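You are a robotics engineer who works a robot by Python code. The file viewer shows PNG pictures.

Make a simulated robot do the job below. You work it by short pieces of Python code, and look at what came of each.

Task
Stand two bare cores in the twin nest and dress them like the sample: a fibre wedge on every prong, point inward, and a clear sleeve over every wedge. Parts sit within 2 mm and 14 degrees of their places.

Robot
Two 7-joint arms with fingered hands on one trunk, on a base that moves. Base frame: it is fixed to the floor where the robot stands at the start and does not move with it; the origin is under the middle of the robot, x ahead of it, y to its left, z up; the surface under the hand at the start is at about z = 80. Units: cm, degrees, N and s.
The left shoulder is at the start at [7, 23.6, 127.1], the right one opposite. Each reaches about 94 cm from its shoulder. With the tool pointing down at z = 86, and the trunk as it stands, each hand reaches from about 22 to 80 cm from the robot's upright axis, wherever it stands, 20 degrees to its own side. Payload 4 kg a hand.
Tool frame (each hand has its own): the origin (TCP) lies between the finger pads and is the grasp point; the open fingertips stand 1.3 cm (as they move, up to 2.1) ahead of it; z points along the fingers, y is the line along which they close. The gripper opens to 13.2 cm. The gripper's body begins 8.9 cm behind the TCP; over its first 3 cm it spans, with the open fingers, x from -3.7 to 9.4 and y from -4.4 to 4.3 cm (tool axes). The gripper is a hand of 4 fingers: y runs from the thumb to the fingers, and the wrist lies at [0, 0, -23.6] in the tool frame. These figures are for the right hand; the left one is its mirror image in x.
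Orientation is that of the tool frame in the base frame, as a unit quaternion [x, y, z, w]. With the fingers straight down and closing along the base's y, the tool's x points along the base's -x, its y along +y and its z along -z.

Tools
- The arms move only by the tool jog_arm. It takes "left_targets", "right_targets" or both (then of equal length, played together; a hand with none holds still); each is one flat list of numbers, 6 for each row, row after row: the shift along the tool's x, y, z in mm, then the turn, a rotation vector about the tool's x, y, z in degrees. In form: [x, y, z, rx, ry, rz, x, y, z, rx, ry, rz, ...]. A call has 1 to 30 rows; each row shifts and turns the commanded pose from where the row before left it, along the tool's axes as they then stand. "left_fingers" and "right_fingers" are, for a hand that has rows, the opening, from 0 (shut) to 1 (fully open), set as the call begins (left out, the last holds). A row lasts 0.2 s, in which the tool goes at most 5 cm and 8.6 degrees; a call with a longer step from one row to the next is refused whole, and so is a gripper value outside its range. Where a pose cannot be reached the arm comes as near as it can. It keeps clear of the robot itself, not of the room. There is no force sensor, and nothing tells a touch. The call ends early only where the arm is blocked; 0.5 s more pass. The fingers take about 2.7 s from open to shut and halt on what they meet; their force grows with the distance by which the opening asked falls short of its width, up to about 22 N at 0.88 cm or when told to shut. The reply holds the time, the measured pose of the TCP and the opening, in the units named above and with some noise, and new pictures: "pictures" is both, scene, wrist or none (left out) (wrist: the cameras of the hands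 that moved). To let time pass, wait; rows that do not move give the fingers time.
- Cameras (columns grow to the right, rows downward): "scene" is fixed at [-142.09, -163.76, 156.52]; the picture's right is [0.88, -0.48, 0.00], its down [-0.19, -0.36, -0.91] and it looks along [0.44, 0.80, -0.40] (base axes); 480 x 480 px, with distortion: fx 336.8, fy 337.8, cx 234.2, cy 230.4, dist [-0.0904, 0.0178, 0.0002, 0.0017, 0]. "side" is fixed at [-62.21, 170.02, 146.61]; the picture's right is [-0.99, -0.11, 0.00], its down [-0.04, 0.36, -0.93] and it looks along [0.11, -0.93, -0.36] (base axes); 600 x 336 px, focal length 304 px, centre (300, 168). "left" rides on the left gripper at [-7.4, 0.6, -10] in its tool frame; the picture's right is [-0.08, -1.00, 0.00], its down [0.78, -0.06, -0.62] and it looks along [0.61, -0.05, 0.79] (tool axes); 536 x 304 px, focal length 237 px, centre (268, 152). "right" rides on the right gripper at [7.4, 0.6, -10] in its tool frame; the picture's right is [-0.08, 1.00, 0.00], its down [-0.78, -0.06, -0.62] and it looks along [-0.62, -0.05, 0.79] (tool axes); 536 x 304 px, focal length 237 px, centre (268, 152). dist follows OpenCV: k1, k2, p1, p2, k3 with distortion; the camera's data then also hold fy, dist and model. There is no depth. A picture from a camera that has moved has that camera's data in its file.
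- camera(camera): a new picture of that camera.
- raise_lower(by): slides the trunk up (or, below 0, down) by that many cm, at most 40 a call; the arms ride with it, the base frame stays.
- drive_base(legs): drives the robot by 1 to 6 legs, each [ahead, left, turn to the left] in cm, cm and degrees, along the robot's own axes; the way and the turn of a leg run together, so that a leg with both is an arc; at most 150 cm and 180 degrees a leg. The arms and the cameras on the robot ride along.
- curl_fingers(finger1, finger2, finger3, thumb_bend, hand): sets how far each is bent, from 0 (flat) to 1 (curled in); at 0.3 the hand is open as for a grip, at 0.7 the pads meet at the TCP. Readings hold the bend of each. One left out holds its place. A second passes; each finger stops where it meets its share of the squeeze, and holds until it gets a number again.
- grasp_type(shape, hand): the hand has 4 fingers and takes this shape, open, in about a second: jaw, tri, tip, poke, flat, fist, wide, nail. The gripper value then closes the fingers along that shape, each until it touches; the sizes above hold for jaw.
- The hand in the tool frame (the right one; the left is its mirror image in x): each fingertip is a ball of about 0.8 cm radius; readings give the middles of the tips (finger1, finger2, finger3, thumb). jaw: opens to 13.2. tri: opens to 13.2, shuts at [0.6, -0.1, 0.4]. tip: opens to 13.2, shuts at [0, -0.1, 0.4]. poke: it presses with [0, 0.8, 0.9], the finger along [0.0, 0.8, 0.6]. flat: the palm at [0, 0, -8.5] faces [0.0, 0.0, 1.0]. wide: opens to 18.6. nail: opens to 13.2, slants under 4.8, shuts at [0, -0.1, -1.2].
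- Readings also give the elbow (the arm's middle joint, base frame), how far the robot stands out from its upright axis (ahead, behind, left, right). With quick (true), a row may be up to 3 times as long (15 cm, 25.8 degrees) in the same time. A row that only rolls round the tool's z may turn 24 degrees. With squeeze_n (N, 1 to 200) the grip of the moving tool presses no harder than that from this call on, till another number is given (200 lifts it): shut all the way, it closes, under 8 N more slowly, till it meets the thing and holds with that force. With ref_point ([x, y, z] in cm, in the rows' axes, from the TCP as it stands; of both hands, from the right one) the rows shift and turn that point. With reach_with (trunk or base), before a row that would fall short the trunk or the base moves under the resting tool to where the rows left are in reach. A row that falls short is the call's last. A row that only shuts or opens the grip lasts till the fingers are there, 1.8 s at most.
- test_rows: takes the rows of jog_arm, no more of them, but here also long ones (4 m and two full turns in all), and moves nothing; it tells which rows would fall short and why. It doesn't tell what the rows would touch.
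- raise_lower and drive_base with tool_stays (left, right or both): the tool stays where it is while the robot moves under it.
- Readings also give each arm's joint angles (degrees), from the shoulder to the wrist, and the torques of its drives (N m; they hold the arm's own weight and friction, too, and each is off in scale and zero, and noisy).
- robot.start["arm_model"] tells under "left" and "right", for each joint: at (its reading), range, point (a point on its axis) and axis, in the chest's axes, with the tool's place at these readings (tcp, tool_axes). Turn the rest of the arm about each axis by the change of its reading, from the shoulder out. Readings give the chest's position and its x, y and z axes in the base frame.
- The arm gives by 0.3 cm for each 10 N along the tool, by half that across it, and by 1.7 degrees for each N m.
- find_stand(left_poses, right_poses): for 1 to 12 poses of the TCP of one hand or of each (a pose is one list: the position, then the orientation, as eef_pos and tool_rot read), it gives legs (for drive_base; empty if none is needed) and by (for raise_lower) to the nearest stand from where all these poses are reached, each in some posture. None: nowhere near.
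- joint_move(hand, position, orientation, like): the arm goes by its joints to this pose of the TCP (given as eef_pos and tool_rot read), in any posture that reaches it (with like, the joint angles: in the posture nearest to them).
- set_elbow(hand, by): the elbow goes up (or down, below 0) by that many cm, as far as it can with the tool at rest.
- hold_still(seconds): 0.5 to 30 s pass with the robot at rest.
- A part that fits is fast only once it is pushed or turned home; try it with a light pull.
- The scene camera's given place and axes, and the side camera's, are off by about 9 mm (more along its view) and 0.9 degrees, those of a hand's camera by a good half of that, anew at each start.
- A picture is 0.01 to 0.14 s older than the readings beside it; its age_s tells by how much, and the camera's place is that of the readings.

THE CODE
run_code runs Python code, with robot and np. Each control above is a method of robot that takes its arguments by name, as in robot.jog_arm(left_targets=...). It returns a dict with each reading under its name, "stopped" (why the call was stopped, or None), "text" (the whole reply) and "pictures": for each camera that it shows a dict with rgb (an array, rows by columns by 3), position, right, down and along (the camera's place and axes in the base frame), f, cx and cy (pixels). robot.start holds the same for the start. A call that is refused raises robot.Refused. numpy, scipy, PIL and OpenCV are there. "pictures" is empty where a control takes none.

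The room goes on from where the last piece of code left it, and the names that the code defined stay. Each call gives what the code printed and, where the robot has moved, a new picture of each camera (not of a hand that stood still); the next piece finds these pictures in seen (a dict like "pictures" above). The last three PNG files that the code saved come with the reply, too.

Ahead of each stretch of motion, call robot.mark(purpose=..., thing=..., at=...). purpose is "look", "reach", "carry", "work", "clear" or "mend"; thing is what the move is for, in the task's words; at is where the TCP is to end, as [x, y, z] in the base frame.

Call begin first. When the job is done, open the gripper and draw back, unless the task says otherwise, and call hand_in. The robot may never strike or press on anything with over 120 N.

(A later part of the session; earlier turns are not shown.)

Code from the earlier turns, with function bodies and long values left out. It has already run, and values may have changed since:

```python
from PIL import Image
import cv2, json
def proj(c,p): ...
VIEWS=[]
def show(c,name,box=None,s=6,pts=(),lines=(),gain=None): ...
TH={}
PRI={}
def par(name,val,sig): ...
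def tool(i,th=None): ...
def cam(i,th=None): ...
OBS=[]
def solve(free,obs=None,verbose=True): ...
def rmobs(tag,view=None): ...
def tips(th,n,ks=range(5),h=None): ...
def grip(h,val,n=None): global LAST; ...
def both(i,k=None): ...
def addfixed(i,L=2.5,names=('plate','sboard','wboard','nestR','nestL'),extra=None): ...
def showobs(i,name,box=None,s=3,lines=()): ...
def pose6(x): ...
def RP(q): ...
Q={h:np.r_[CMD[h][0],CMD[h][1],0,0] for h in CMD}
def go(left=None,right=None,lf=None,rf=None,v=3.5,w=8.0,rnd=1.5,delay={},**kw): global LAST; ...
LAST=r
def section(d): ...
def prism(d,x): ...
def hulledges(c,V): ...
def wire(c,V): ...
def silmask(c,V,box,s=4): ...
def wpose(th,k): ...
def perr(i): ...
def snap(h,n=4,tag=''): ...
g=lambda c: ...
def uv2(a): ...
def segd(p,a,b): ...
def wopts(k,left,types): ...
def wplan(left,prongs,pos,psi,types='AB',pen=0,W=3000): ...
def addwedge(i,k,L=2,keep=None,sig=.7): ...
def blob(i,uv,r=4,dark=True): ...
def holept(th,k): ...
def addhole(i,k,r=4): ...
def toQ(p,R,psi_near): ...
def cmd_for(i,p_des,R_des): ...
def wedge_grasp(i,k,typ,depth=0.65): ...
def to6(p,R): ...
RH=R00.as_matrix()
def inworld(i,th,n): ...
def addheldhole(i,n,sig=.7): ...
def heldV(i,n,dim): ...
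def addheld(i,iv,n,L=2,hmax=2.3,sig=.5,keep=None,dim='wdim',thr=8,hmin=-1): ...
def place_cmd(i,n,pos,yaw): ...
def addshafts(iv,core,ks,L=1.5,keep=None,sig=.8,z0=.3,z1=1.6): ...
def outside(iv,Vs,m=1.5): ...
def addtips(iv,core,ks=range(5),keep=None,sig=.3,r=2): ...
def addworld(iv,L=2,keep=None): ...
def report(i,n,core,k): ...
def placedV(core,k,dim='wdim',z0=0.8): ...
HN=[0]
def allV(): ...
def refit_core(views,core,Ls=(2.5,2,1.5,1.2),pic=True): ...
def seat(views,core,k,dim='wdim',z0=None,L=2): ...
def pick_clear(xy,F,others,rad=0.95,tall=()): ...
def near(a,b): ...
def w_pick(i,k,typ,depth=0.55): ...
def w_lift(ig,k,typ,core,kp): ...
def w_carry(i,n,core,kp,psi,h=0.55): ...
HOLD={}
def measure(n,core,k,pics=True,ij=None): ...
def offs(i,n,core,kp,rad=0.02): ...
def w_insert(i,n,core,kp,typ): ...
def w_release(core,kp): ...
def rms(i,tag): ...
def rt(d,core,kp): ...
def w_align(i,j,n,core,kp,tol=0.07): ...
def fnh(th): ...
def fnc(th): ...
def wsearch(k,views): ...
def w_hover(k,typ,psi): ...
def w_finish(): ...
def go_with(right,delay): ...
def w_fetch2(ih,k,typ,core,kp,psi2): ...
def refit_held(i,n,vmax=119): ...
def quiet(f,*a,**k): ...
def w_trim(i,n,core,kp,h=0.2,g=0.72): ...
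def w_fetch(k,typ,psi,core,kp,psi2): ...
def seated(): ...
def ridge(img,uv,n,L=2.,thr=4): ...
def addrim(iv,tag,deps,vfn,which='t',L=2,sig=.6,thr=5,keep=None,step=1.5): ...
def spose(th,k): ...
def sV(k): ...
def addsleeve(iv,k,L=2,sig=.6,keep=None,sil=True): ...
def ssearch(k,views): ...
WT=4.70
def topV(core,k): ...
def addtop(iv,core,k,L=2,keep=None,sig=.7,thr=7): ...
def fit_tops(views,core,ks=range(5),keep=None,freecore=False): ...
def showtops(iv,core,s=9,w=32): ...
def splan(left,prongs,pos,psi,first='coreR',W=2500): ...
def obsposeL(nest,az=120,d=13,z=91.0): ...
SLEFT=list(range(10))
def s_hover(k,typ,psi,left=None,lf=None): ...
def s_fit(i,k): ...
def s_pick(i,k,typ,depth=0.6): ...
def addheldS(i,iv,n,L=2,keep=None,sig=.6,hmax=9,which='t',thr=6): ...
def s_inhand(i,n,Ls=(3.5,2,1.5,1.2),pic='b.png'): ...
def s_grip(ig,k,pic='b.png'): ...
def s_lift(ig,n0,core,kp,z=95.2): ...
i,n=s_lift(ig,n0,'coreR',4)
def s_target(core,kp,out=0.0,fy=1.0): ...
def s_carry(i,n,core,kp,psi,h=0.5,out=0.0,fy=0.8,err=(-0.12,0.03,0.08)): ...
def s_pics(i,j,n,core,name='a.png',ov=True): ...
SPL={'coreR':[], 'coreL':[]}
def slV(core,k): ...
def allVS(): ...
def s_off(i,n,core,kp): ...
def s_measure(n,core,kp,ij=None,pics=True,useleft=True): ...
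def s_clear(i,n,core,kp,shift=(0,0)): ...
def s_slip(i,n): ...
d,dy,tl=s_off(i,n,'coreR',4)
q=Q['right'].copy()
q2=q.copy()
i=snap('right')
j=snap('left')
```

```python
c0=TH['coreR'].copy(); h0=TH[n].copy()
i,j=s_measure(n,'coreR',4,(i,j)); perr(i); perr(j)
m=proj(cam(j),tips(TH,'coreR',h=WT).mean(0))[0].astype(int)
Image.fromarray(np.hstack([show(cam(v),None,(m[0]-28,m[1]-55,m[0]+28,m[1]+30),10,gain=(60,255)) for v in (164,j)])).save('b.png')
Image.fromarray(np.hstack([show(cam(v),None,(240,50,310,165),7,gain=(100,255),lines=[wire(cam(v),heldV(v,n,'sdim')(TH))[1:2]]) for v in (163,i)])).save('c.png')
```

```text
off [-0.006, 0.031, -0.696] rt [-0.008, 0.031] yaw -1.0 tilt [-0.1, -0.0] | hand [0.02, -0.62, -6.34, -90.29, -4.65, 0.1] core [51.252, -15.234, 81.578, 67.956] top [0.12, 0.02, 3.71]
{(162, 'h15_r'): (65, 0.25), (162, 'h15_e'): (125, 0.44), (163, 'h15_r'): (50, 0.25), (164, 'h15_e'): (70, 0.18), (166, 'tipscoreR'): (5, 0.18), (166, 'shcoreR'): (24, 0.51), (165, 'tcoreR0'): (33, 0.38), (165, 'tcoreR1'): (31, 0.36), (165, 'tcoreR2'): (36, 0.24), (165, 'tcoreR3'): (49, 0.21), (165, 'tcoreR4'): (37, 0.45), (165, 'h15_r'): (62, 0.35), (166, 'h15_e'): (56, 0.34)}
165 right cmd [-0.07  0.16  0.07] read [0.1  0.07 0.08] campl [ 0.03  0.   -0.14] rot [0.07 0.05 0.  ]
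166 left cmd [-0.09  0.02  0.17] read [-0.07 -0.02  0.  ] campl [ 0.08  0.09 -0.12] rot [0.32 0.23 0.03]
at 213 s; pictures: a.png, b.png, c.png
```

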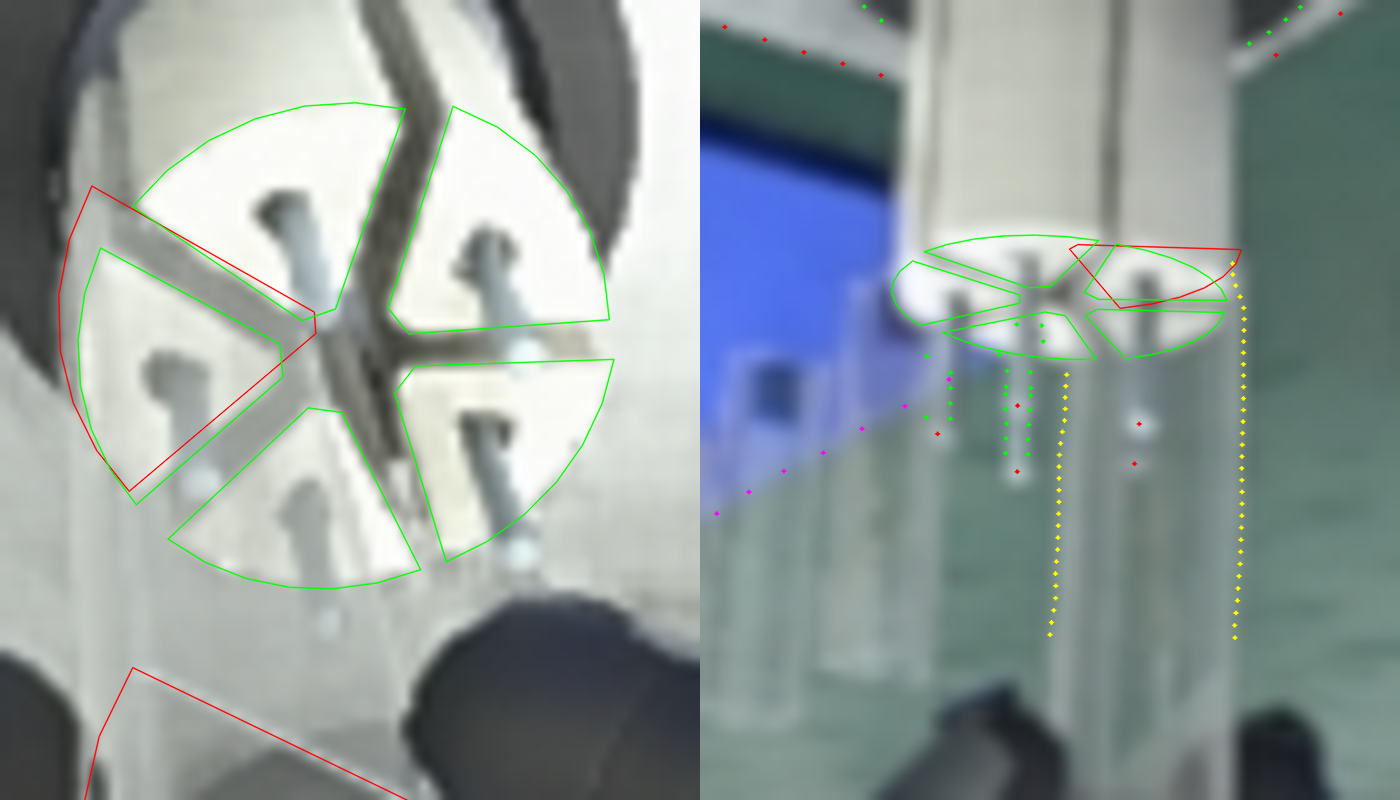

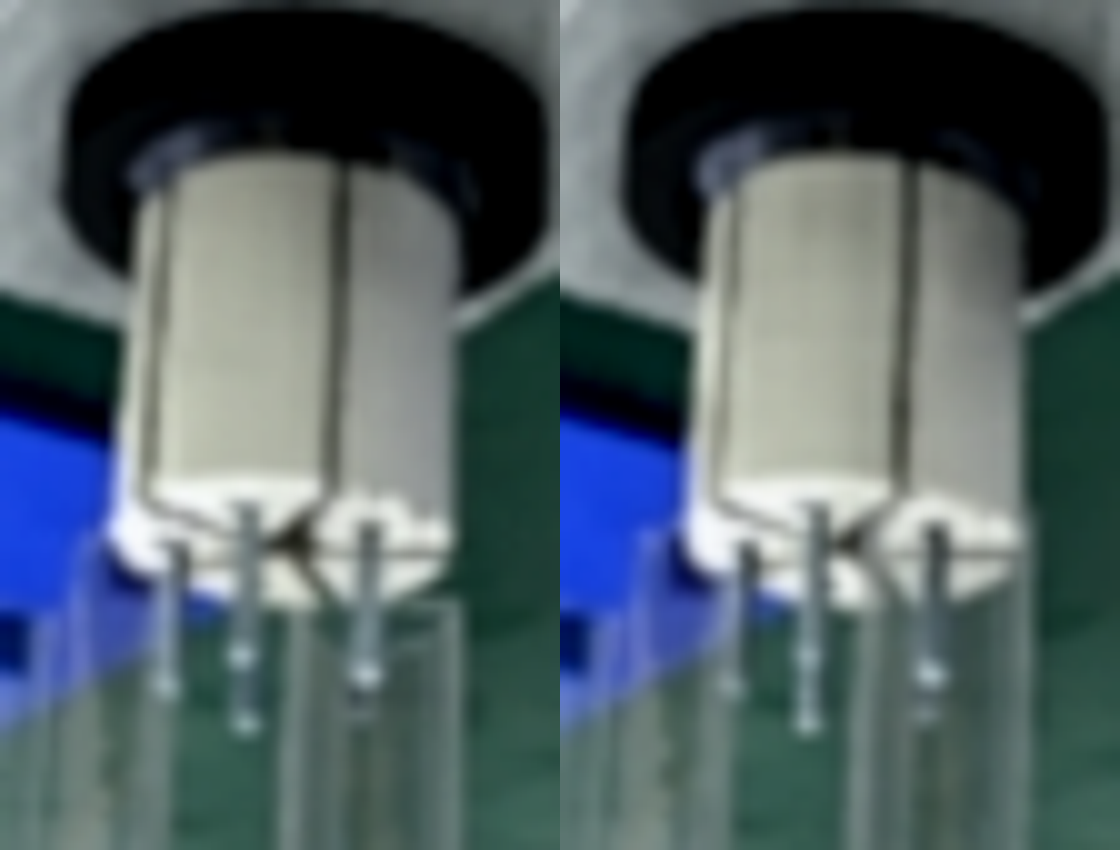

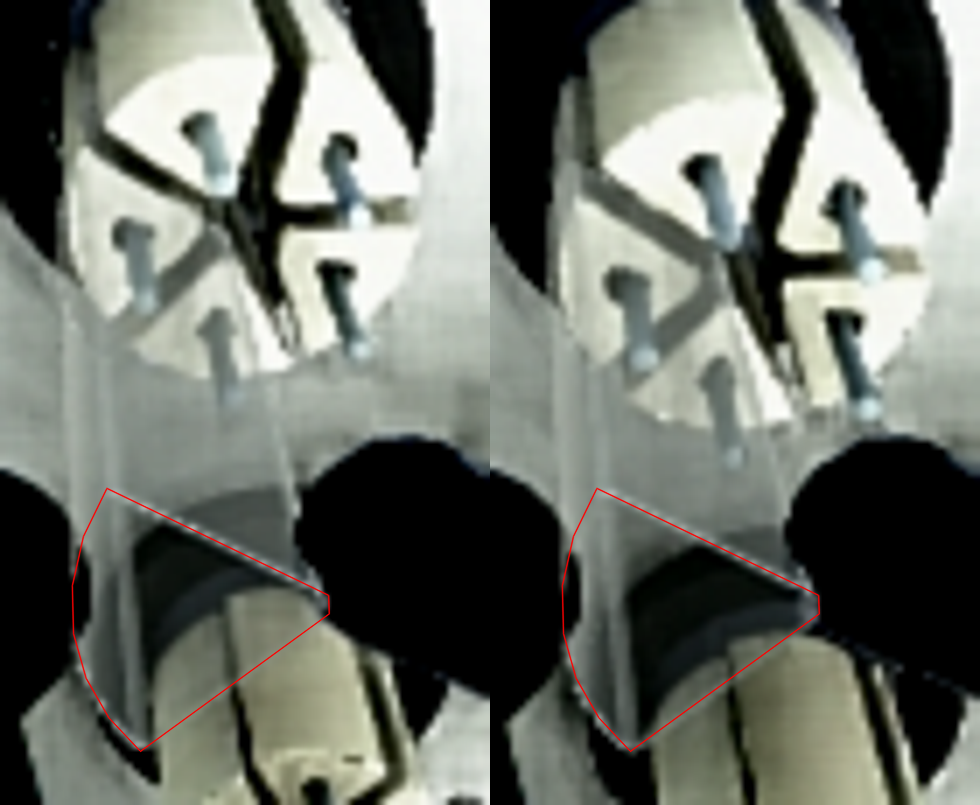

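```python
def s_down(i,n,core,kp,typ,pre=None,out=0.0,marg=0.12):
    p,R=tool(i); tp=np.array(LAST['right_fingertips']); inner=3 if typ=='A' else 1
    low=(p+R@tp[inner])[2]-(0.95 if typ=='A' else 0.8)
    ceil=(TH[core][2]+TH['sdim'][3]) if SPL[core] else tips(TH,core)[0,2]
    pw,Rw=inworld(i,TH,n); dz=low-ceil-marg; a=TH[core][3]+72*kp
    tgt=np.r_[tips(TH,core,[kp])[0][:2]+out*uv2(a),pw[2]-dz]; print('bottom above disc',tgt[2]-TH[core][2])
    q2=place_cmd(i,n,tgt,a); q2[3]=near(q2[3],Q['right'][3])
    q0=pre[-1][0] if pre else Q['right']; q1=q2.copy(); q1[2]=q0[2]-1.0
    go(right=(pre or [])+[(q1,0.5),(q2,0.6)],rnd=1)
    i=snap('right'); j=snap('left'); sl=s_slip(i,n)
    V=heldV(i,n,'sdim')(TH); m=proj(cam(j),tips(TH,core,h=WT).mean(0))[0].astype(int)
    a=show(cam(i),None,(230,60,320,175),7,lines=[wire(cam(i),V)[:2]]); b=show(cam(j),None,(m[0]-35,m[1]-60,m[0]+35,m[1]+55),7,lines=[wire(cam(j),V)[:2]])
    Image.fromarray(np.hstack([a,b])).save('b.png')
    return i,j,sl
i,j,sl=s_down(i,n,'coreR',4,'B')
```

```text
bottom above disc 1.2333185208866126
right cmd [ 52.37 -15.5   89.11] 86.2 err [-0.1   0.14  0.08] rot [ 0.06  0.19 -0.05] grip 1.58 j7 -9.8 t 214.4
rim moved px [0.14 0.39] yaw -3.3 (52, 0.5938812640545089)
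at 215 s; pictures: scene, right, side, b.png
```

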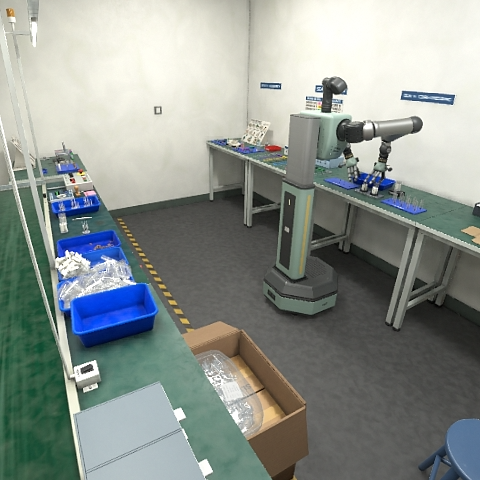

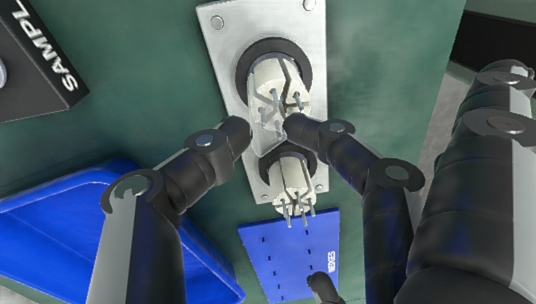

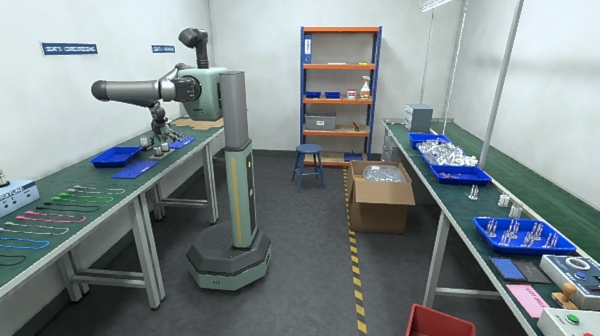

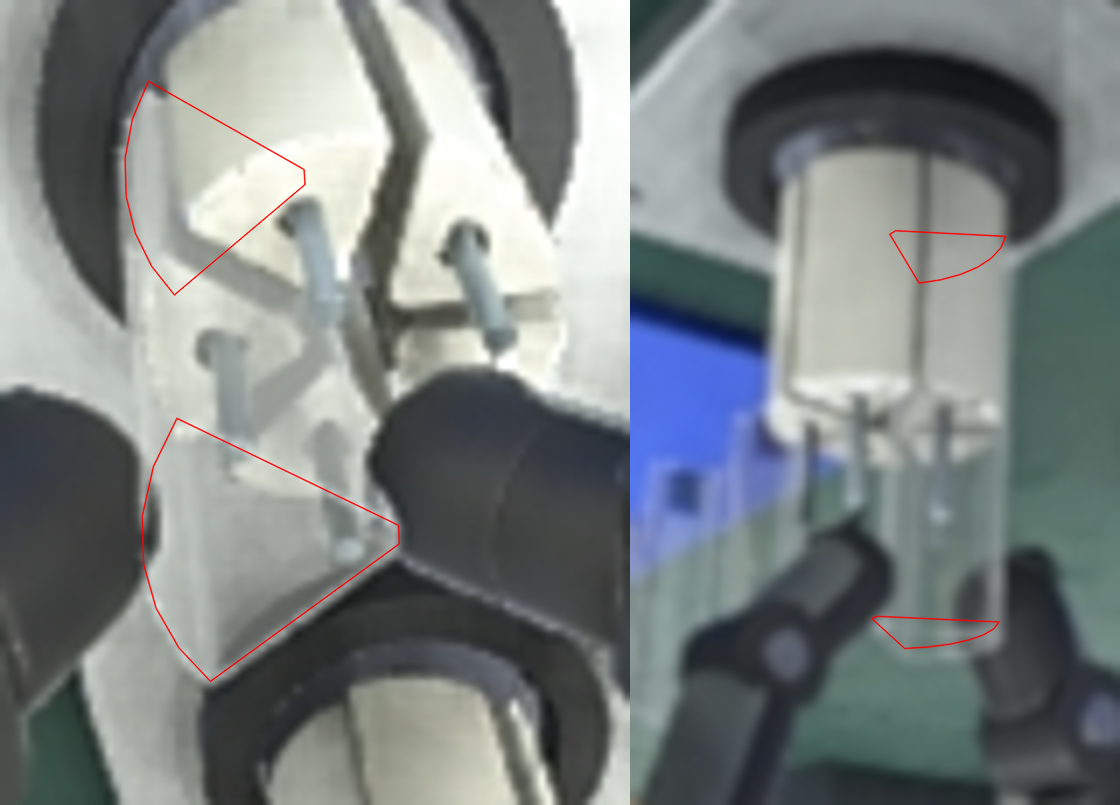

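```python
def sseatV(core,k):
    n='u%s%d'%(core,k)
    def vfn(th):
        x=th[n]; a=th[core][3]+72*k; t=tips(th,core,[k],h=0)[0]; er,et=uv2(a),uv2(a+90)
        w=x[4]*et-x[5]*er   # x[4]: top leans outward, x[5]: top leans tangentially (deg)
        return prism(th['sdim'],[*(t[:2]+x[0]*er+x[1]*et),t[2]+x[2],a+x[3],w[0],w[1]])
    return vfn
def s_release(core,kp):
    robot.mark(purpose='clear',thing='clear sleeve',at=[float(x) for x in Q['right'][:3]+[0,0,2]])
    q=Q['right'].copy(); q[2]+=0.25
    go(right=[(q,0.06)],rf=0.21,rnd=1)
    i=snap('right'); j=snap('left'); SPL[core].append(kp)
    par('u%s%d'%(core,kp),np.zeros(6),np.array([.1,.1,.5,5,1.2,1.2]))
    m=proj(cam(j),tips(TH,core,h=WT).mean(0))[0].astype(int); V=sseatV(core,kp)(TH)
    a=show(cam(i),None,(230,45,320,160),7,lines=[wire(cam(i),V)[:2]]); b=show(cam(j),None,(m[0]-35,m[1]-60,m[0]+35,m[1]+55),7,lines=[wire(cam(j),V)[:2]])
    Image.fromarray(np.hstack([a,b])).save('c.png')
    return i,j
i,j=s_release('coreR',4)
m=proj(cam(j),tips(TH,'coreR',h=WT).mean(0))[0].astype(int)
Image.fromarray(np.hstack([show(cam(i),None,(230,45,320,160),7),show(cam(j),None,(m[0]-35,m[1]-60,m[0]+35,m[1]+55),7)])).save('b.png')
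```

```text
right cmd [ 52.37 -15.5   89.36] 86.2 err [-0.18  0.1  -0.16] rot [-0.02  0.11 -0.05] grip 2.68 j7 -9.8 t 217.9
at 218 s; pictures: scene, right, side, c.png, b.png
```

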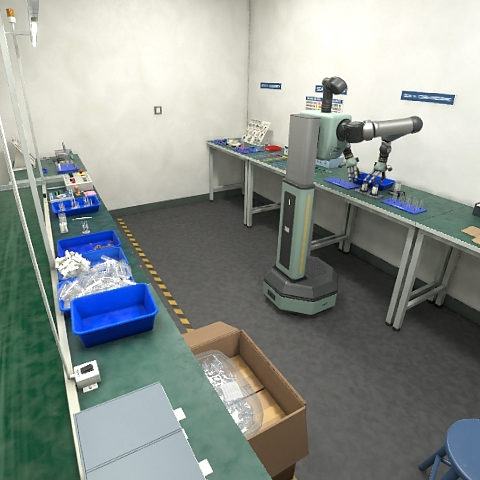

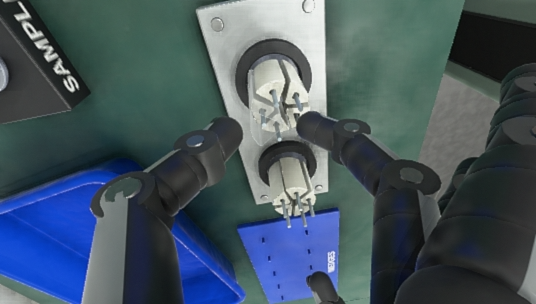

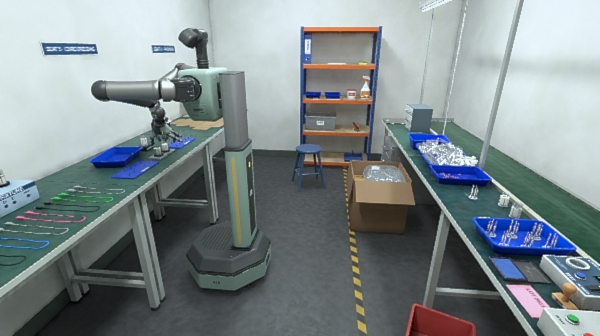

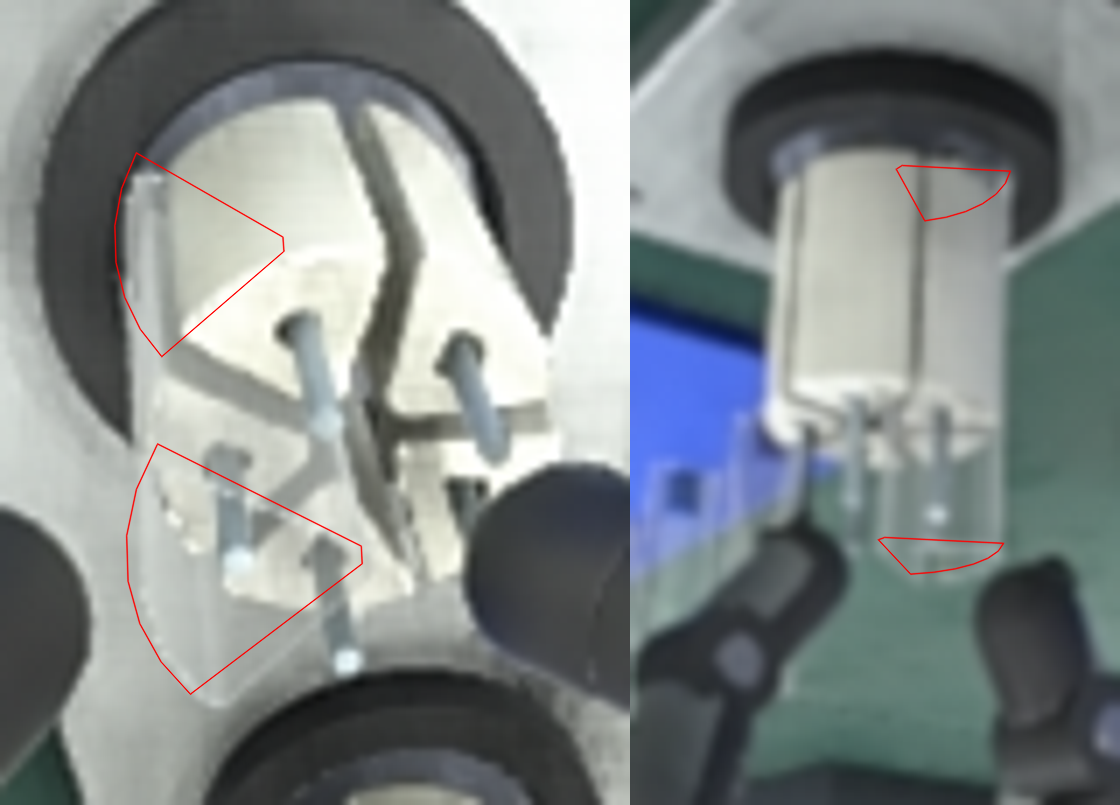

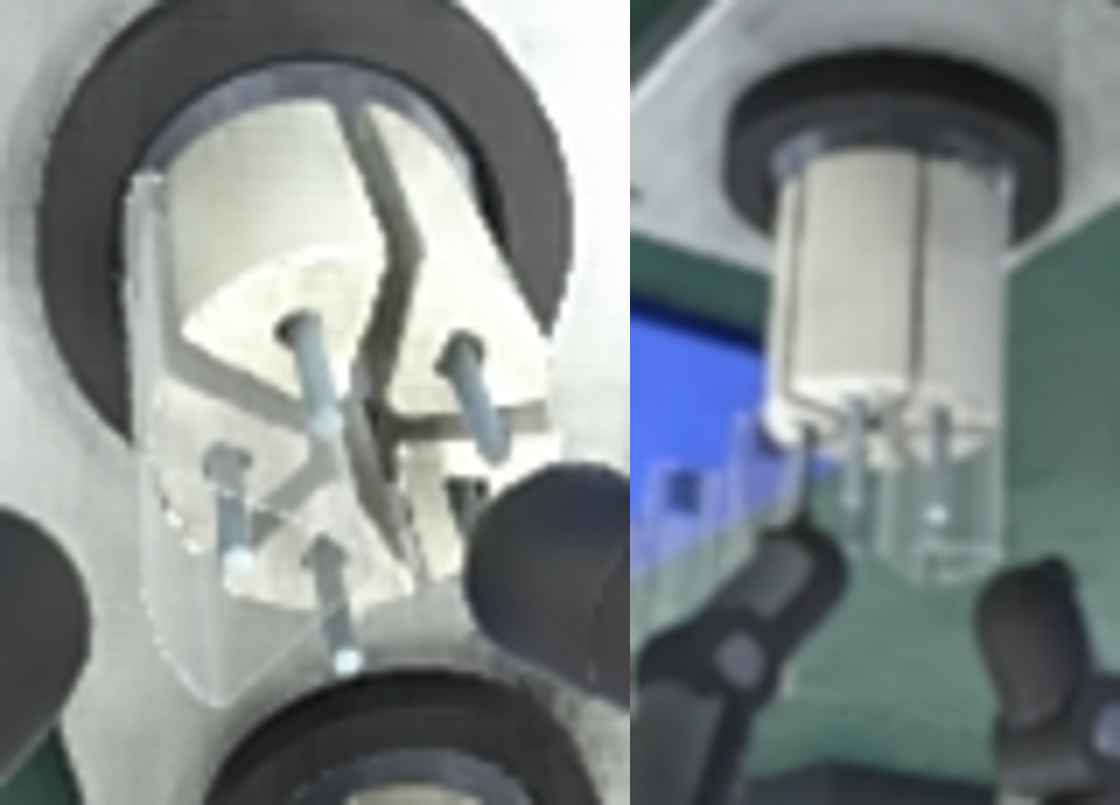

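```python
def s_seat(i,j,core,kp,pic=True):
    PRI[core]=(TH[core].copy(),np.array([.06,.06,.01,2]))
    tn=['t%s%d'%(core,k) for k in range(5)]
    for t in tn: PRI[t]=(TH[t].copy(),np.array([.05,.05,4]))
    for rep in range(4):
        L=[3.5,2,1.5,1.3][rep]; Vs=allVS()
        addworld(i,max(L,1.5),outside(i,Vs)); addworld(j,max(L,1.5),outside(j,Vs))
        if rep>0:
            addtips(j,core); 
            addshafts(j,core,range(5),L=1,z0=.2,z1=.9,keep=outside(j,[slV(core,k) for k in SPL[core]]))
            addshafts(i,core,range(5),L=L,z0=.3,z1=1.3)
        if rep>1:
            for k in range(5): addtop(i,core,k,2.2 if rep==2 else 1.5,thr=6)
        solve(['v%d'%i,'v%d'%j]+([core] if rep>0 else [])+(tn if rep>1 else []),obs=[o for o in OBS if o['view'] in (i,j)],verbose=False)
    u='u%s%d'%(core,kp); vf=sseatV(core,kp)
    for L in (3,2,1.5,1.2):
        addrim(i,u+'r',[u],vf,'t',L,.6,thr=4,keep=both(i))
        addrim(j,u+'r',[u],vf,'t',min(L,2),.7,thr=2,keep=both(j),step=1)
        s=solve([u],obs=[o for o in OBS if o['tag'].startswith(u)],verbose=False)
    V=vf(TH); print('core',np.round(TH[core],3).tolist(),'seat',np.round(TH[u],2).tolist(),'+-',np.round(s[u],2).tolist(),'top z %.2f'%V[len(V)//2:,2].mean(),rms(i,u+'r'),rms(j,u+'r'))
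    print([np.round(TH[t],2).tolist() for t in tn])
    if pic:
        m=proj(cam(j),tips(TH,core,h=WT).mean(0))[0].astype(int); m2=proj(cam(i),tips(TH,core,h=WT).mean(0))[0].astype(int)
        L=lambda iv:[wire(cam(iv),V)[:2],[wire(cam(iv),topV(core,k)(TH))[1] for k in range(5)]]
        P=lambda iv:[np.vstack([o['e'] for o in OBS if o['view']==iv and o['tag']==u+'r']+[np.zeros((0,2))]),np.zeros((0,2)),proj(cam(iv),tips(TH,core))]
        a=show(cam(i),None,(m2[0]-45,m2[1]-60,m2[0]+45,m2[1]+55),7,lines=L(i),pts=P(i)); b=show(cam(j),None,(m[0]-35,m[1]-60,m[0]+35,m[1]+55),7,lines=L(j)[:1],pts=P(j))
        Image.fromarray(np.hstack([a,b])).save('c.png')
s_seat(i,j,'coreR',4)
print([k for k in TH if k.startswith('sam') or k.startswith('core') or 'ring' in k], TH['coredim'], TH['ring'])
Image.fromarray(np.hstack([show(cam(j),None,(235,90,295,190),8),show(cam(j),None,(310,135,370,235),8)])).save('a.png')
```

```text
core [51.267, -15.254, 81.578, 68.619] seat [-0.03, 0.01, 0.09, 2.86, -0.5, 0.66] +- [0.07, 0.07, 0.02, 0.66, 0.62, 0.55] top z 88.24 (59, 0.2914783939998755) (29, 0.336147712203271)
[[0.01, 0.01, 5.72], [0.02, 0.06, -1.5], [0.05, 0.02, 1.17], [0.02, 0.05, -1.7], [0.11, 0.02, 3.64]]
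['coredim', 'coreA', 'coreB', 'ring', 'coreR', 'coreL'] [1.16 6.33 2.02 0.06] [82.02  2.88  2.1 ]
at 218 s; pictures: c.png, a.png
```

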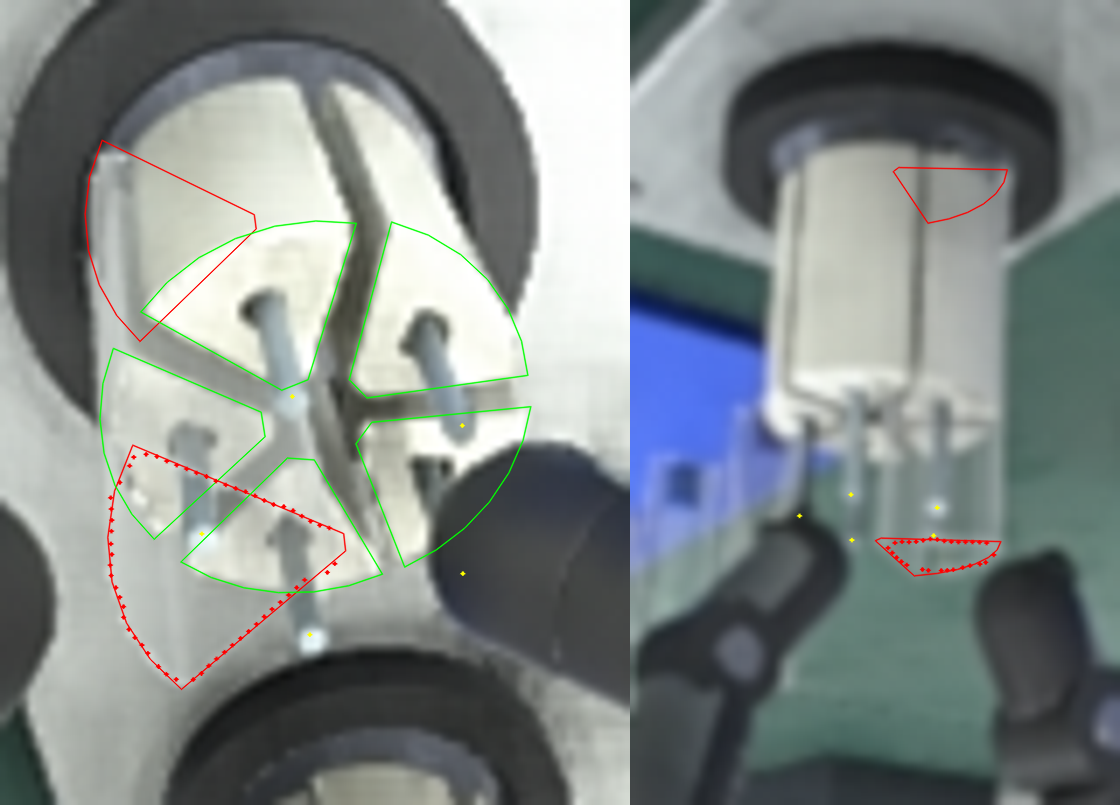

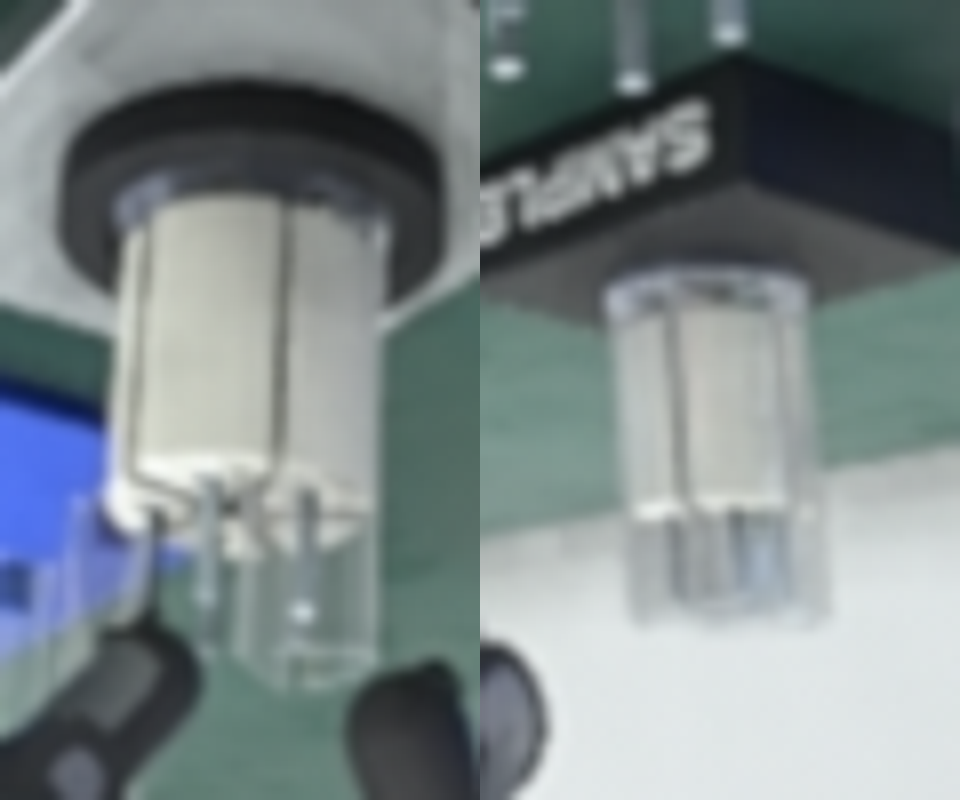

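```python
i=s_hover(1,'A',86)
```

```text
right cmd [ 50.57 -33.24  89.4 ] 85.5 err [-0.08  0.05  0.1 ] rot [-0.14  0.22  0.16] grip 2.68 j7 -32.4 t 220.7
s 1 [ 50.43 -33.24 175.33] (55, 0.30717145449271116) (106, 0.4486862355247143)
171 right cmd [-0.05 -0.03  0.05] read [ 0.03 -0.08 -0.05] campl [ 0.06 -0.11 -0.09] rot [-0.    0.21  0.18]
at 221 s; pictures: scene, right, side, a.png
```

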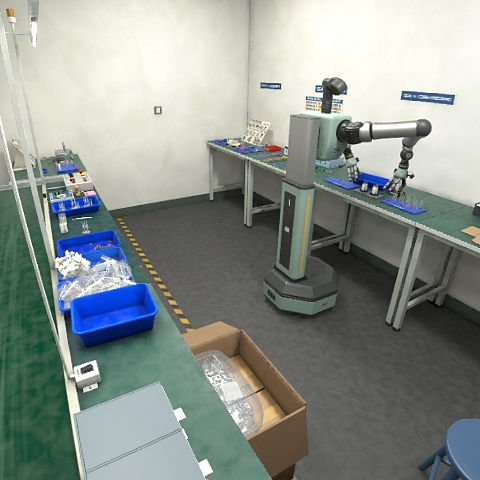

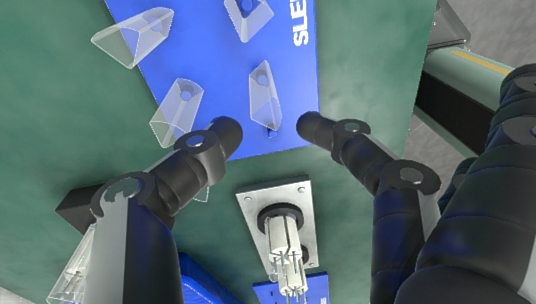

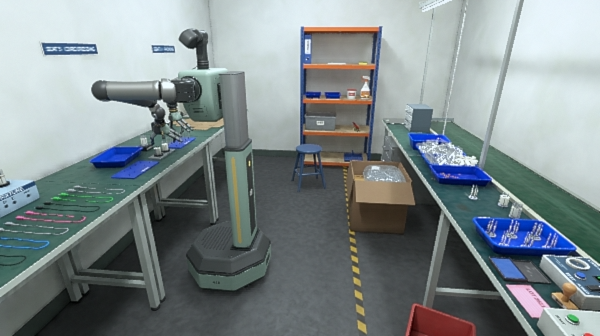

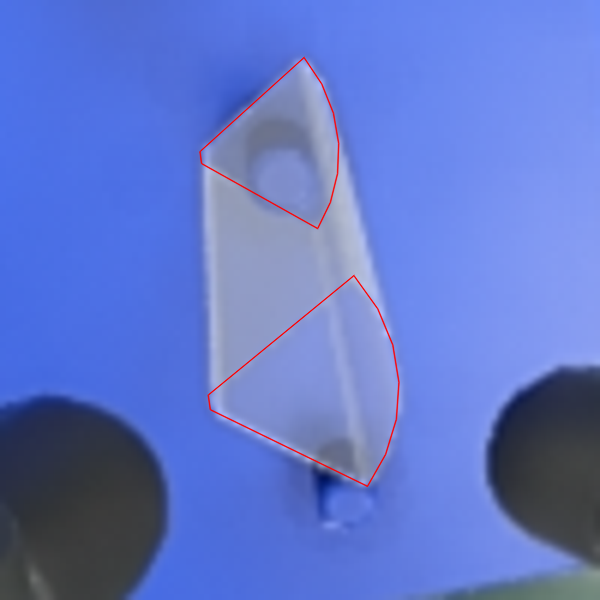

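```python
def s_pick(i,k,typ,depth=0.6):
    x=TH['s%d'%k]; F=x[2]+(180 if typ=='B' else 0); xy=x[:2]-0.09*uv2(x[2])+0.08*uv2(F)
    q=cmd_for(i,[*xy,TH['sboard'][2]+TH['sdim'][3]-depth+0.47],RP([0,0,0,F-90,-4,0])); q[3]=near(q[3],Q['right'][3]); q1=q.copy(); q1[2]+=1.5
    go(right=[(q1,1.2),(q,1.2)],rnd=1)
    r=grip('right',0.0,2); SLEFT.remove(k)
    i=snap('right')
    for L in (3,2,1.5):
        addfixed(i,L=L,names=('sboard','plate'))
        for m in SLEFT:
            uv=proj(cam(i),[[*TH['s%d'%m][:2],87.3]])[0]
            if 15<uv[0]<520 and 5<uv[1]<250: addsleeve(i,m,L,sig=1.5,sil=False)
        solve(['v%d'%i],obs=[o for o in OBS if o['view']==i],verbose=False)
    perr(i); return i
def s_grip(ig,k,pic='a.png'):
    p,R=tool(ig); R=R@RH.T; pw,Rw=pose6(spose(TH,k)); x0=to6(R.T@(pw-p),R.T@Rw)
    HN[0]+=1; n='h%d_'%HN[0]
    par(n,x0,np.array([.25,.3,.05,8,4,4])); print('expected',np.round(x0,3).tolist()); s_inhand(ig,n,pic=pic); return n
def s_lift(ig,n0,core,kp,z=95.3):
    tgt=tips(TH,core,[kp])[0]
    robot.mark(purpose='carry',thing='clear sleeve',at=[float(tgt[0]),float(tgt[1]),89.5])
    q=Q['right'].copy(); q[2]+=1.5; q2=q.copy(); q2[2]=z
    go(right=[(q,0.9),(q2,2.5)],rnd=1.5); i=snap('right')
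    HN[0]+=1; n='h%d_'%HN[0]; par(n,TH[n0],np.array([.3,.3,.04,8,4,4])); s_inhand(i,n)
    HOLD['view']=i
    return i,n
ig=s_pick(i,1,'A'); n0=s_grip(ig,1)
```

```text
right cmd [ 50.5  -33.21  87.11] 85.1 err [-0.01  0.13  0.01] rot [-0.25  0.2  -0.  ] grip 2.68 j7 -32.7 t 221.7
right cmd [ 50.5  -33.21  87.11] 85.1 err [0.   0.11 0.  ] rot [-0.18  0.12 -0.  ] grip 1.41 j7 -32.7 t 222.8
[-0.01, 1.55, 0.53] [-0.02, -1.76, 0.44] None
172 right cmd [ 0.03 -0.   -0.07] read [ 0.02 -0.11 -0.07] campl [ 0.05 -0.02 -0.11] rot [-0.11  0.1   0.07]
expected [-0.024, -0.343, -6.315, 90.12, -3.881, -0.1]
in hand h16_ [-0.016, -0.278, -6.296, 90.928, -3.505, -0.079] +- [0.016, 0.008, 0.029, 0.406, 0.089, 0.15] (66, 0.2509943294120757) (126, 0.4288883990604817)
at 223 s; pictures: scene, right, side, a.png
```

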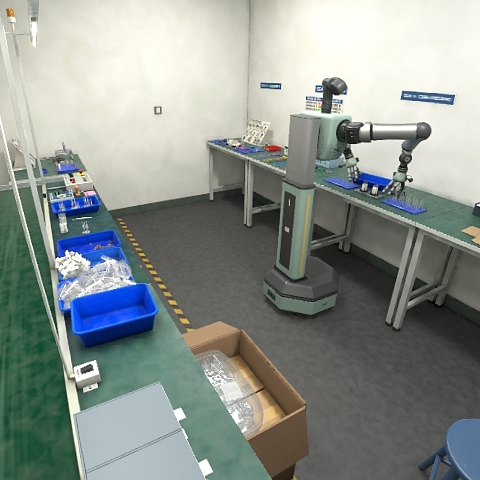

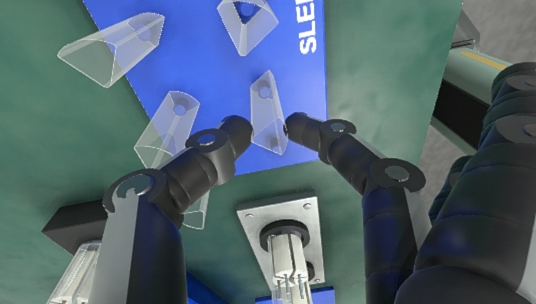

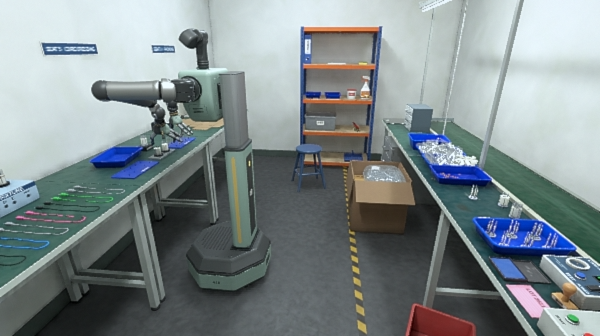

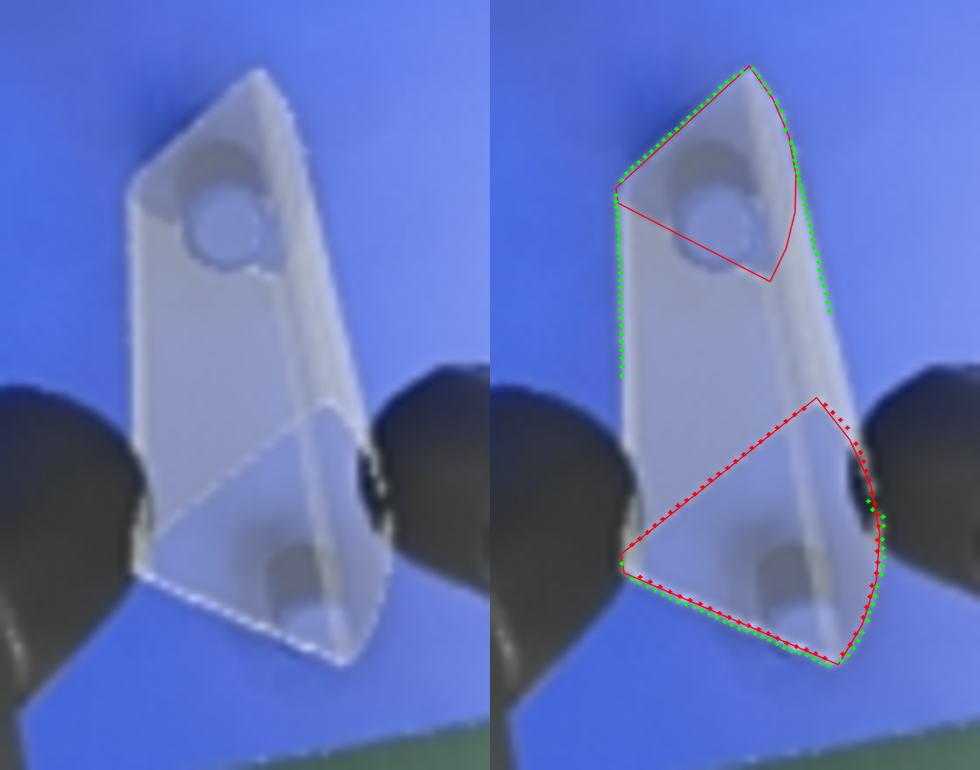

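```python
i,n=s_lift(ig,n0,'coreR',2)
dh=TH[n]-TH[n0]; print(dh)
if np.abs(dh[:3]).max()<0.2 and rms(i,n+'r')[1]<0.4:
    ij=s_carry(i,n,'coreR',2,122,h=0.5,out=0.1,err=(-0.1,0.1,0.08)); i,j=s_measure(n,'coreR',2,ij); perr(i); print(s_clear(i,n,'coreR',2))
```

```text
right cmd [ 50.5  -33.21  95.3 ] 85.1 err [-0.11  0.04  0.14] rot [-0.18  0.12 -0.  ] grip 1.42 j7 -31.2 t 224.5
in hand h17_ [0.01, -0.254, -6.307, 91.525, -3.323, -0.241] +- [0.016, 0.008, 0.027, 0.435, 0.09, 0.149] (63, 0.28388245345249213) (122, 0.41835624266695126)
[ 0.03  0.02 -0.01  0.6   0.18 -0.16]
[ 50.41 -15.97  93.01 122.01  -3.17   0.12]
right cmd [ 50.41 -15.97  93.01] 122.0 err [-0.23  0.02  0.13] rot [ 0.14 -0.14 -0.07] grip 1.42 j7 -39.5 t 227.5
off [-0.01, -0.006, 0.506] rt [0.012, -0.001] yaw -0.4 tilt [0.4, -0.2] | hand [0.01, -0.26, -6.3, 91.08, -3.35, -0.33] core [51.26, -15.256, 81.583, 68.651] top [0.04, 0.04, 0.7]
{(173, 'h17_r'): (63, 0.23), (173, 'h17_e'): (122, 0.45), (175, 'tipscoreR'): (5, 0.6), (175, 'shcoreR'): (14, 0.49), (174, 'tcoreR0'): (33, 0.47), (174, 'tcoreR1'): (33, 0.33), (174, 'tcoreR2'): (32, 0.32), (174, 'tcoreR3'): (44, 0.24), (174, 'tcoreR4'): (31, 0.61), (174, 'h17_r'): (61, 0.31), (175, 'h17_e'): (64, 0.33)}
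174 right cmd [-0.04  0.1   0.08] read [ 0.19  0.08 -0.05] campl [ 0.02 -0.02 -0.07] rot [ 0.14 -0.1  -0.14]
0.10880841713284718
at 228 s; pictures: scene, right, side, b.png, a.png
```

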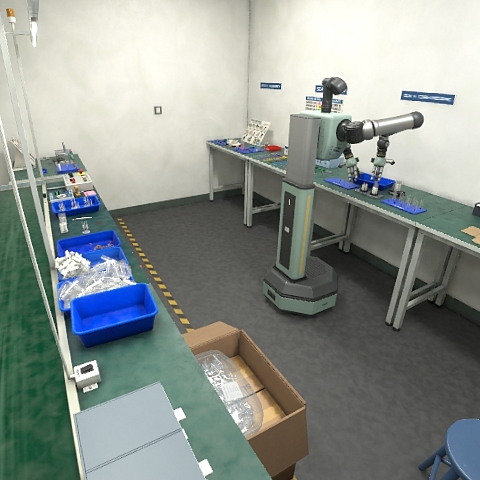

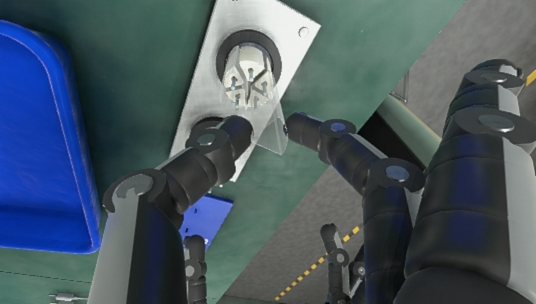

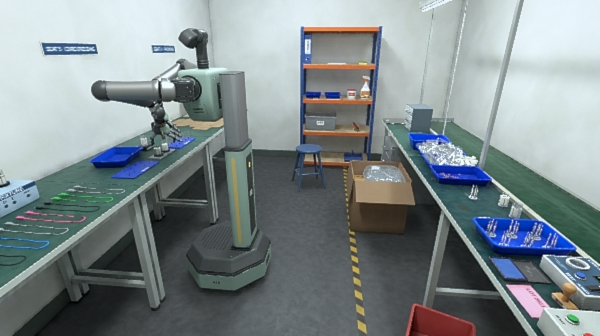

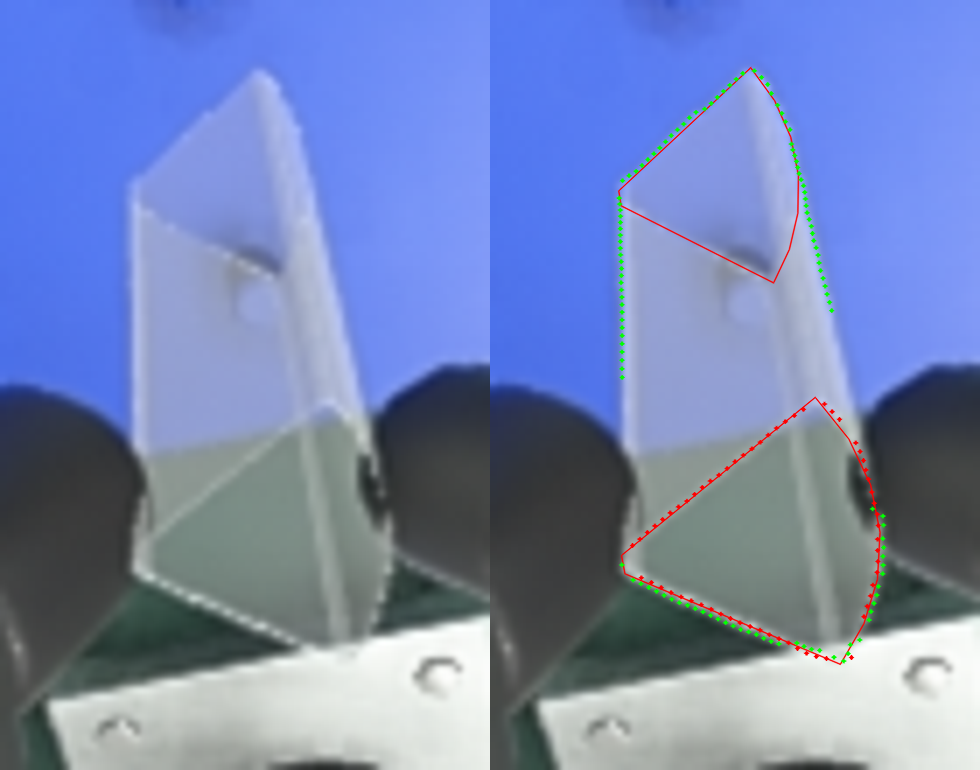

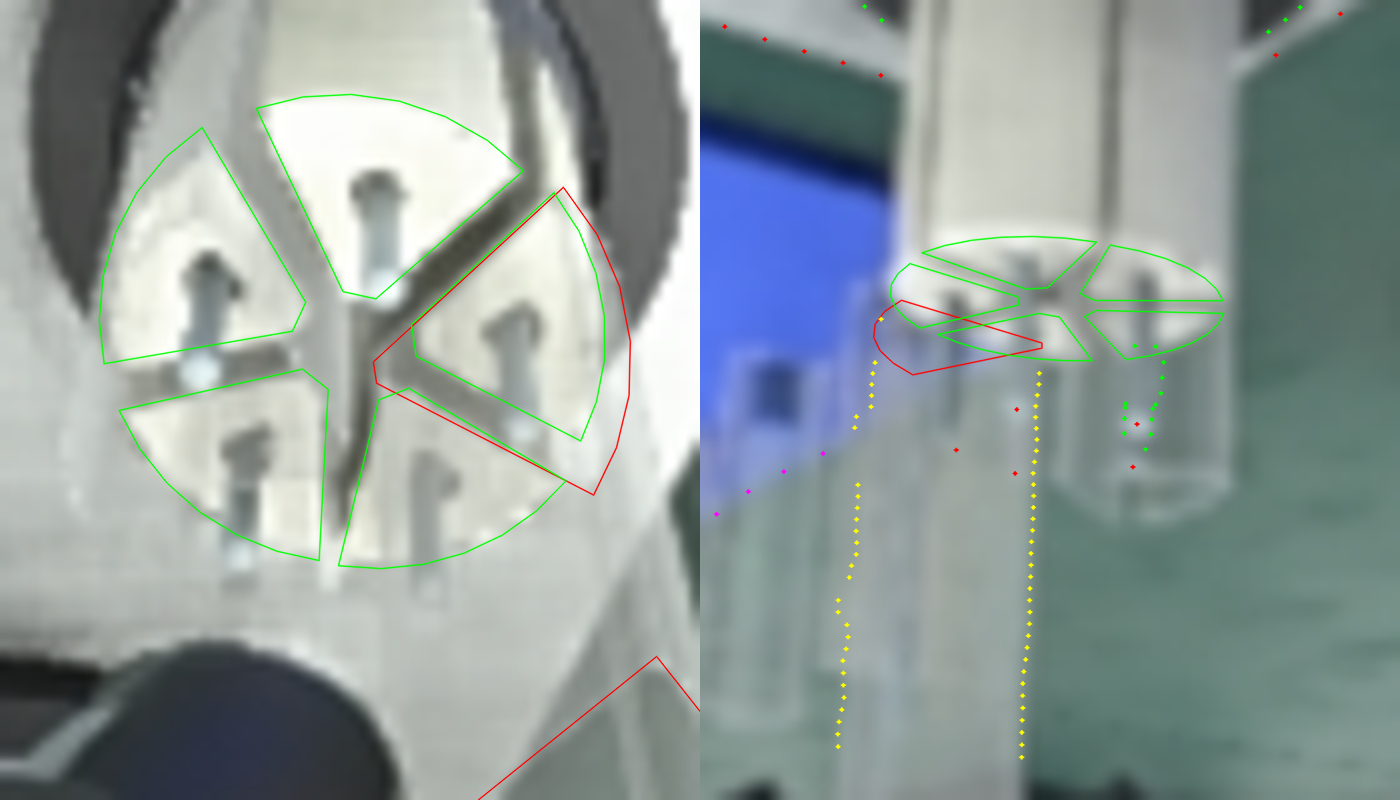

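```python
def s_engage(i,n,core,kp,g=0.8,depth=0.7,dyaw=0.0):
    d,dy,tl=s_off(i,n,core,kp)
    q=Q['right'].copy(); q[:2]-=d[:2]*g; q[3]-=dy*dyaw; q[2]-=max(min(0.3,d[2]-0.1),0.02); q2=q.copy(); q2[2]=Q['right'][2]-d[2]-depth
    go(right=[(q,0.2),(q2,0.3)],rnd=1)
    i=snap('right'); j=snap('left'); sl=s_slip(i,n)
    if sl<1.5: s_measure(n,core,kp,(i,j))
    else: s_pics(i,j,n,core)
    return i,j,sl
def s_down(i,n,core,kp,typ,out=0.0,marg=0.12):
    p,R=tool(i); tp=np.array(LAST['right_fingertips']); inner=3 if typ=='A' else 1
    low=(p+R@tp[inner])[2]-(0.95 if typ=='A' else 0.8)
    ceil=88.26 if SPL[core] else 88.0
    pw,Rw=inworld(i,TH,n); dz=low-ceil-marg; a=TH[core][3]+72*kp
    tgt=np.r_[tips(TH,core,[kp])[0][:2]+out*uv2(a),pw[2]-dz]; print('bottom above disc',tgt[2]-TH[core][2])
    q2=place_cmd(i,n,tgt,a); q2[3]=near(q2[3],Q['right'][3])
    q1=q2.copy(); q1[2]=Q['right'][2]-1.0
    go(right=[(q1,0.5),(q2,0.6)],rnd=1)
    i=snap('right'); j=snap('left'); sl=s_slip(i,n)
    V=heldV(i,n,'sdim')(TH); m=proj(cam(j),tips(TH,core,h=WT).mean(0))[0].astype(int)
    a=show(cam(i),None,(230,60,320,175),7,lines=[wire(cam(i),V)[:2]]); b=show(cam(j),None,(m[0]-35,m[1]-60,m[0]+35,m[1]+55),7,lines=[wire(cam(j),V)[:2]])
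    Image.fromarray(np.hstack([a,b])).save('b.png')
    return i,j,sl
i,j,sl=s_engage(i,n,'coreR',2)
if sl<1.5: i,j,sl=s_down(i,n,'coreR',2,'A')
```

```text
right cmd [ 50.42 -15.97  91.8 ] 122.0 err [-0.28 -0.02  0.11] rot [ 0.04 -0.08 -0.06] grip 1.43 j7 -39.8 t 229.2
rim moved px [ 3.13 -0.16] yaw 10.8 (57, 0.630983013209942)
at 229 s; pictures: scene, right, side, a.png
```

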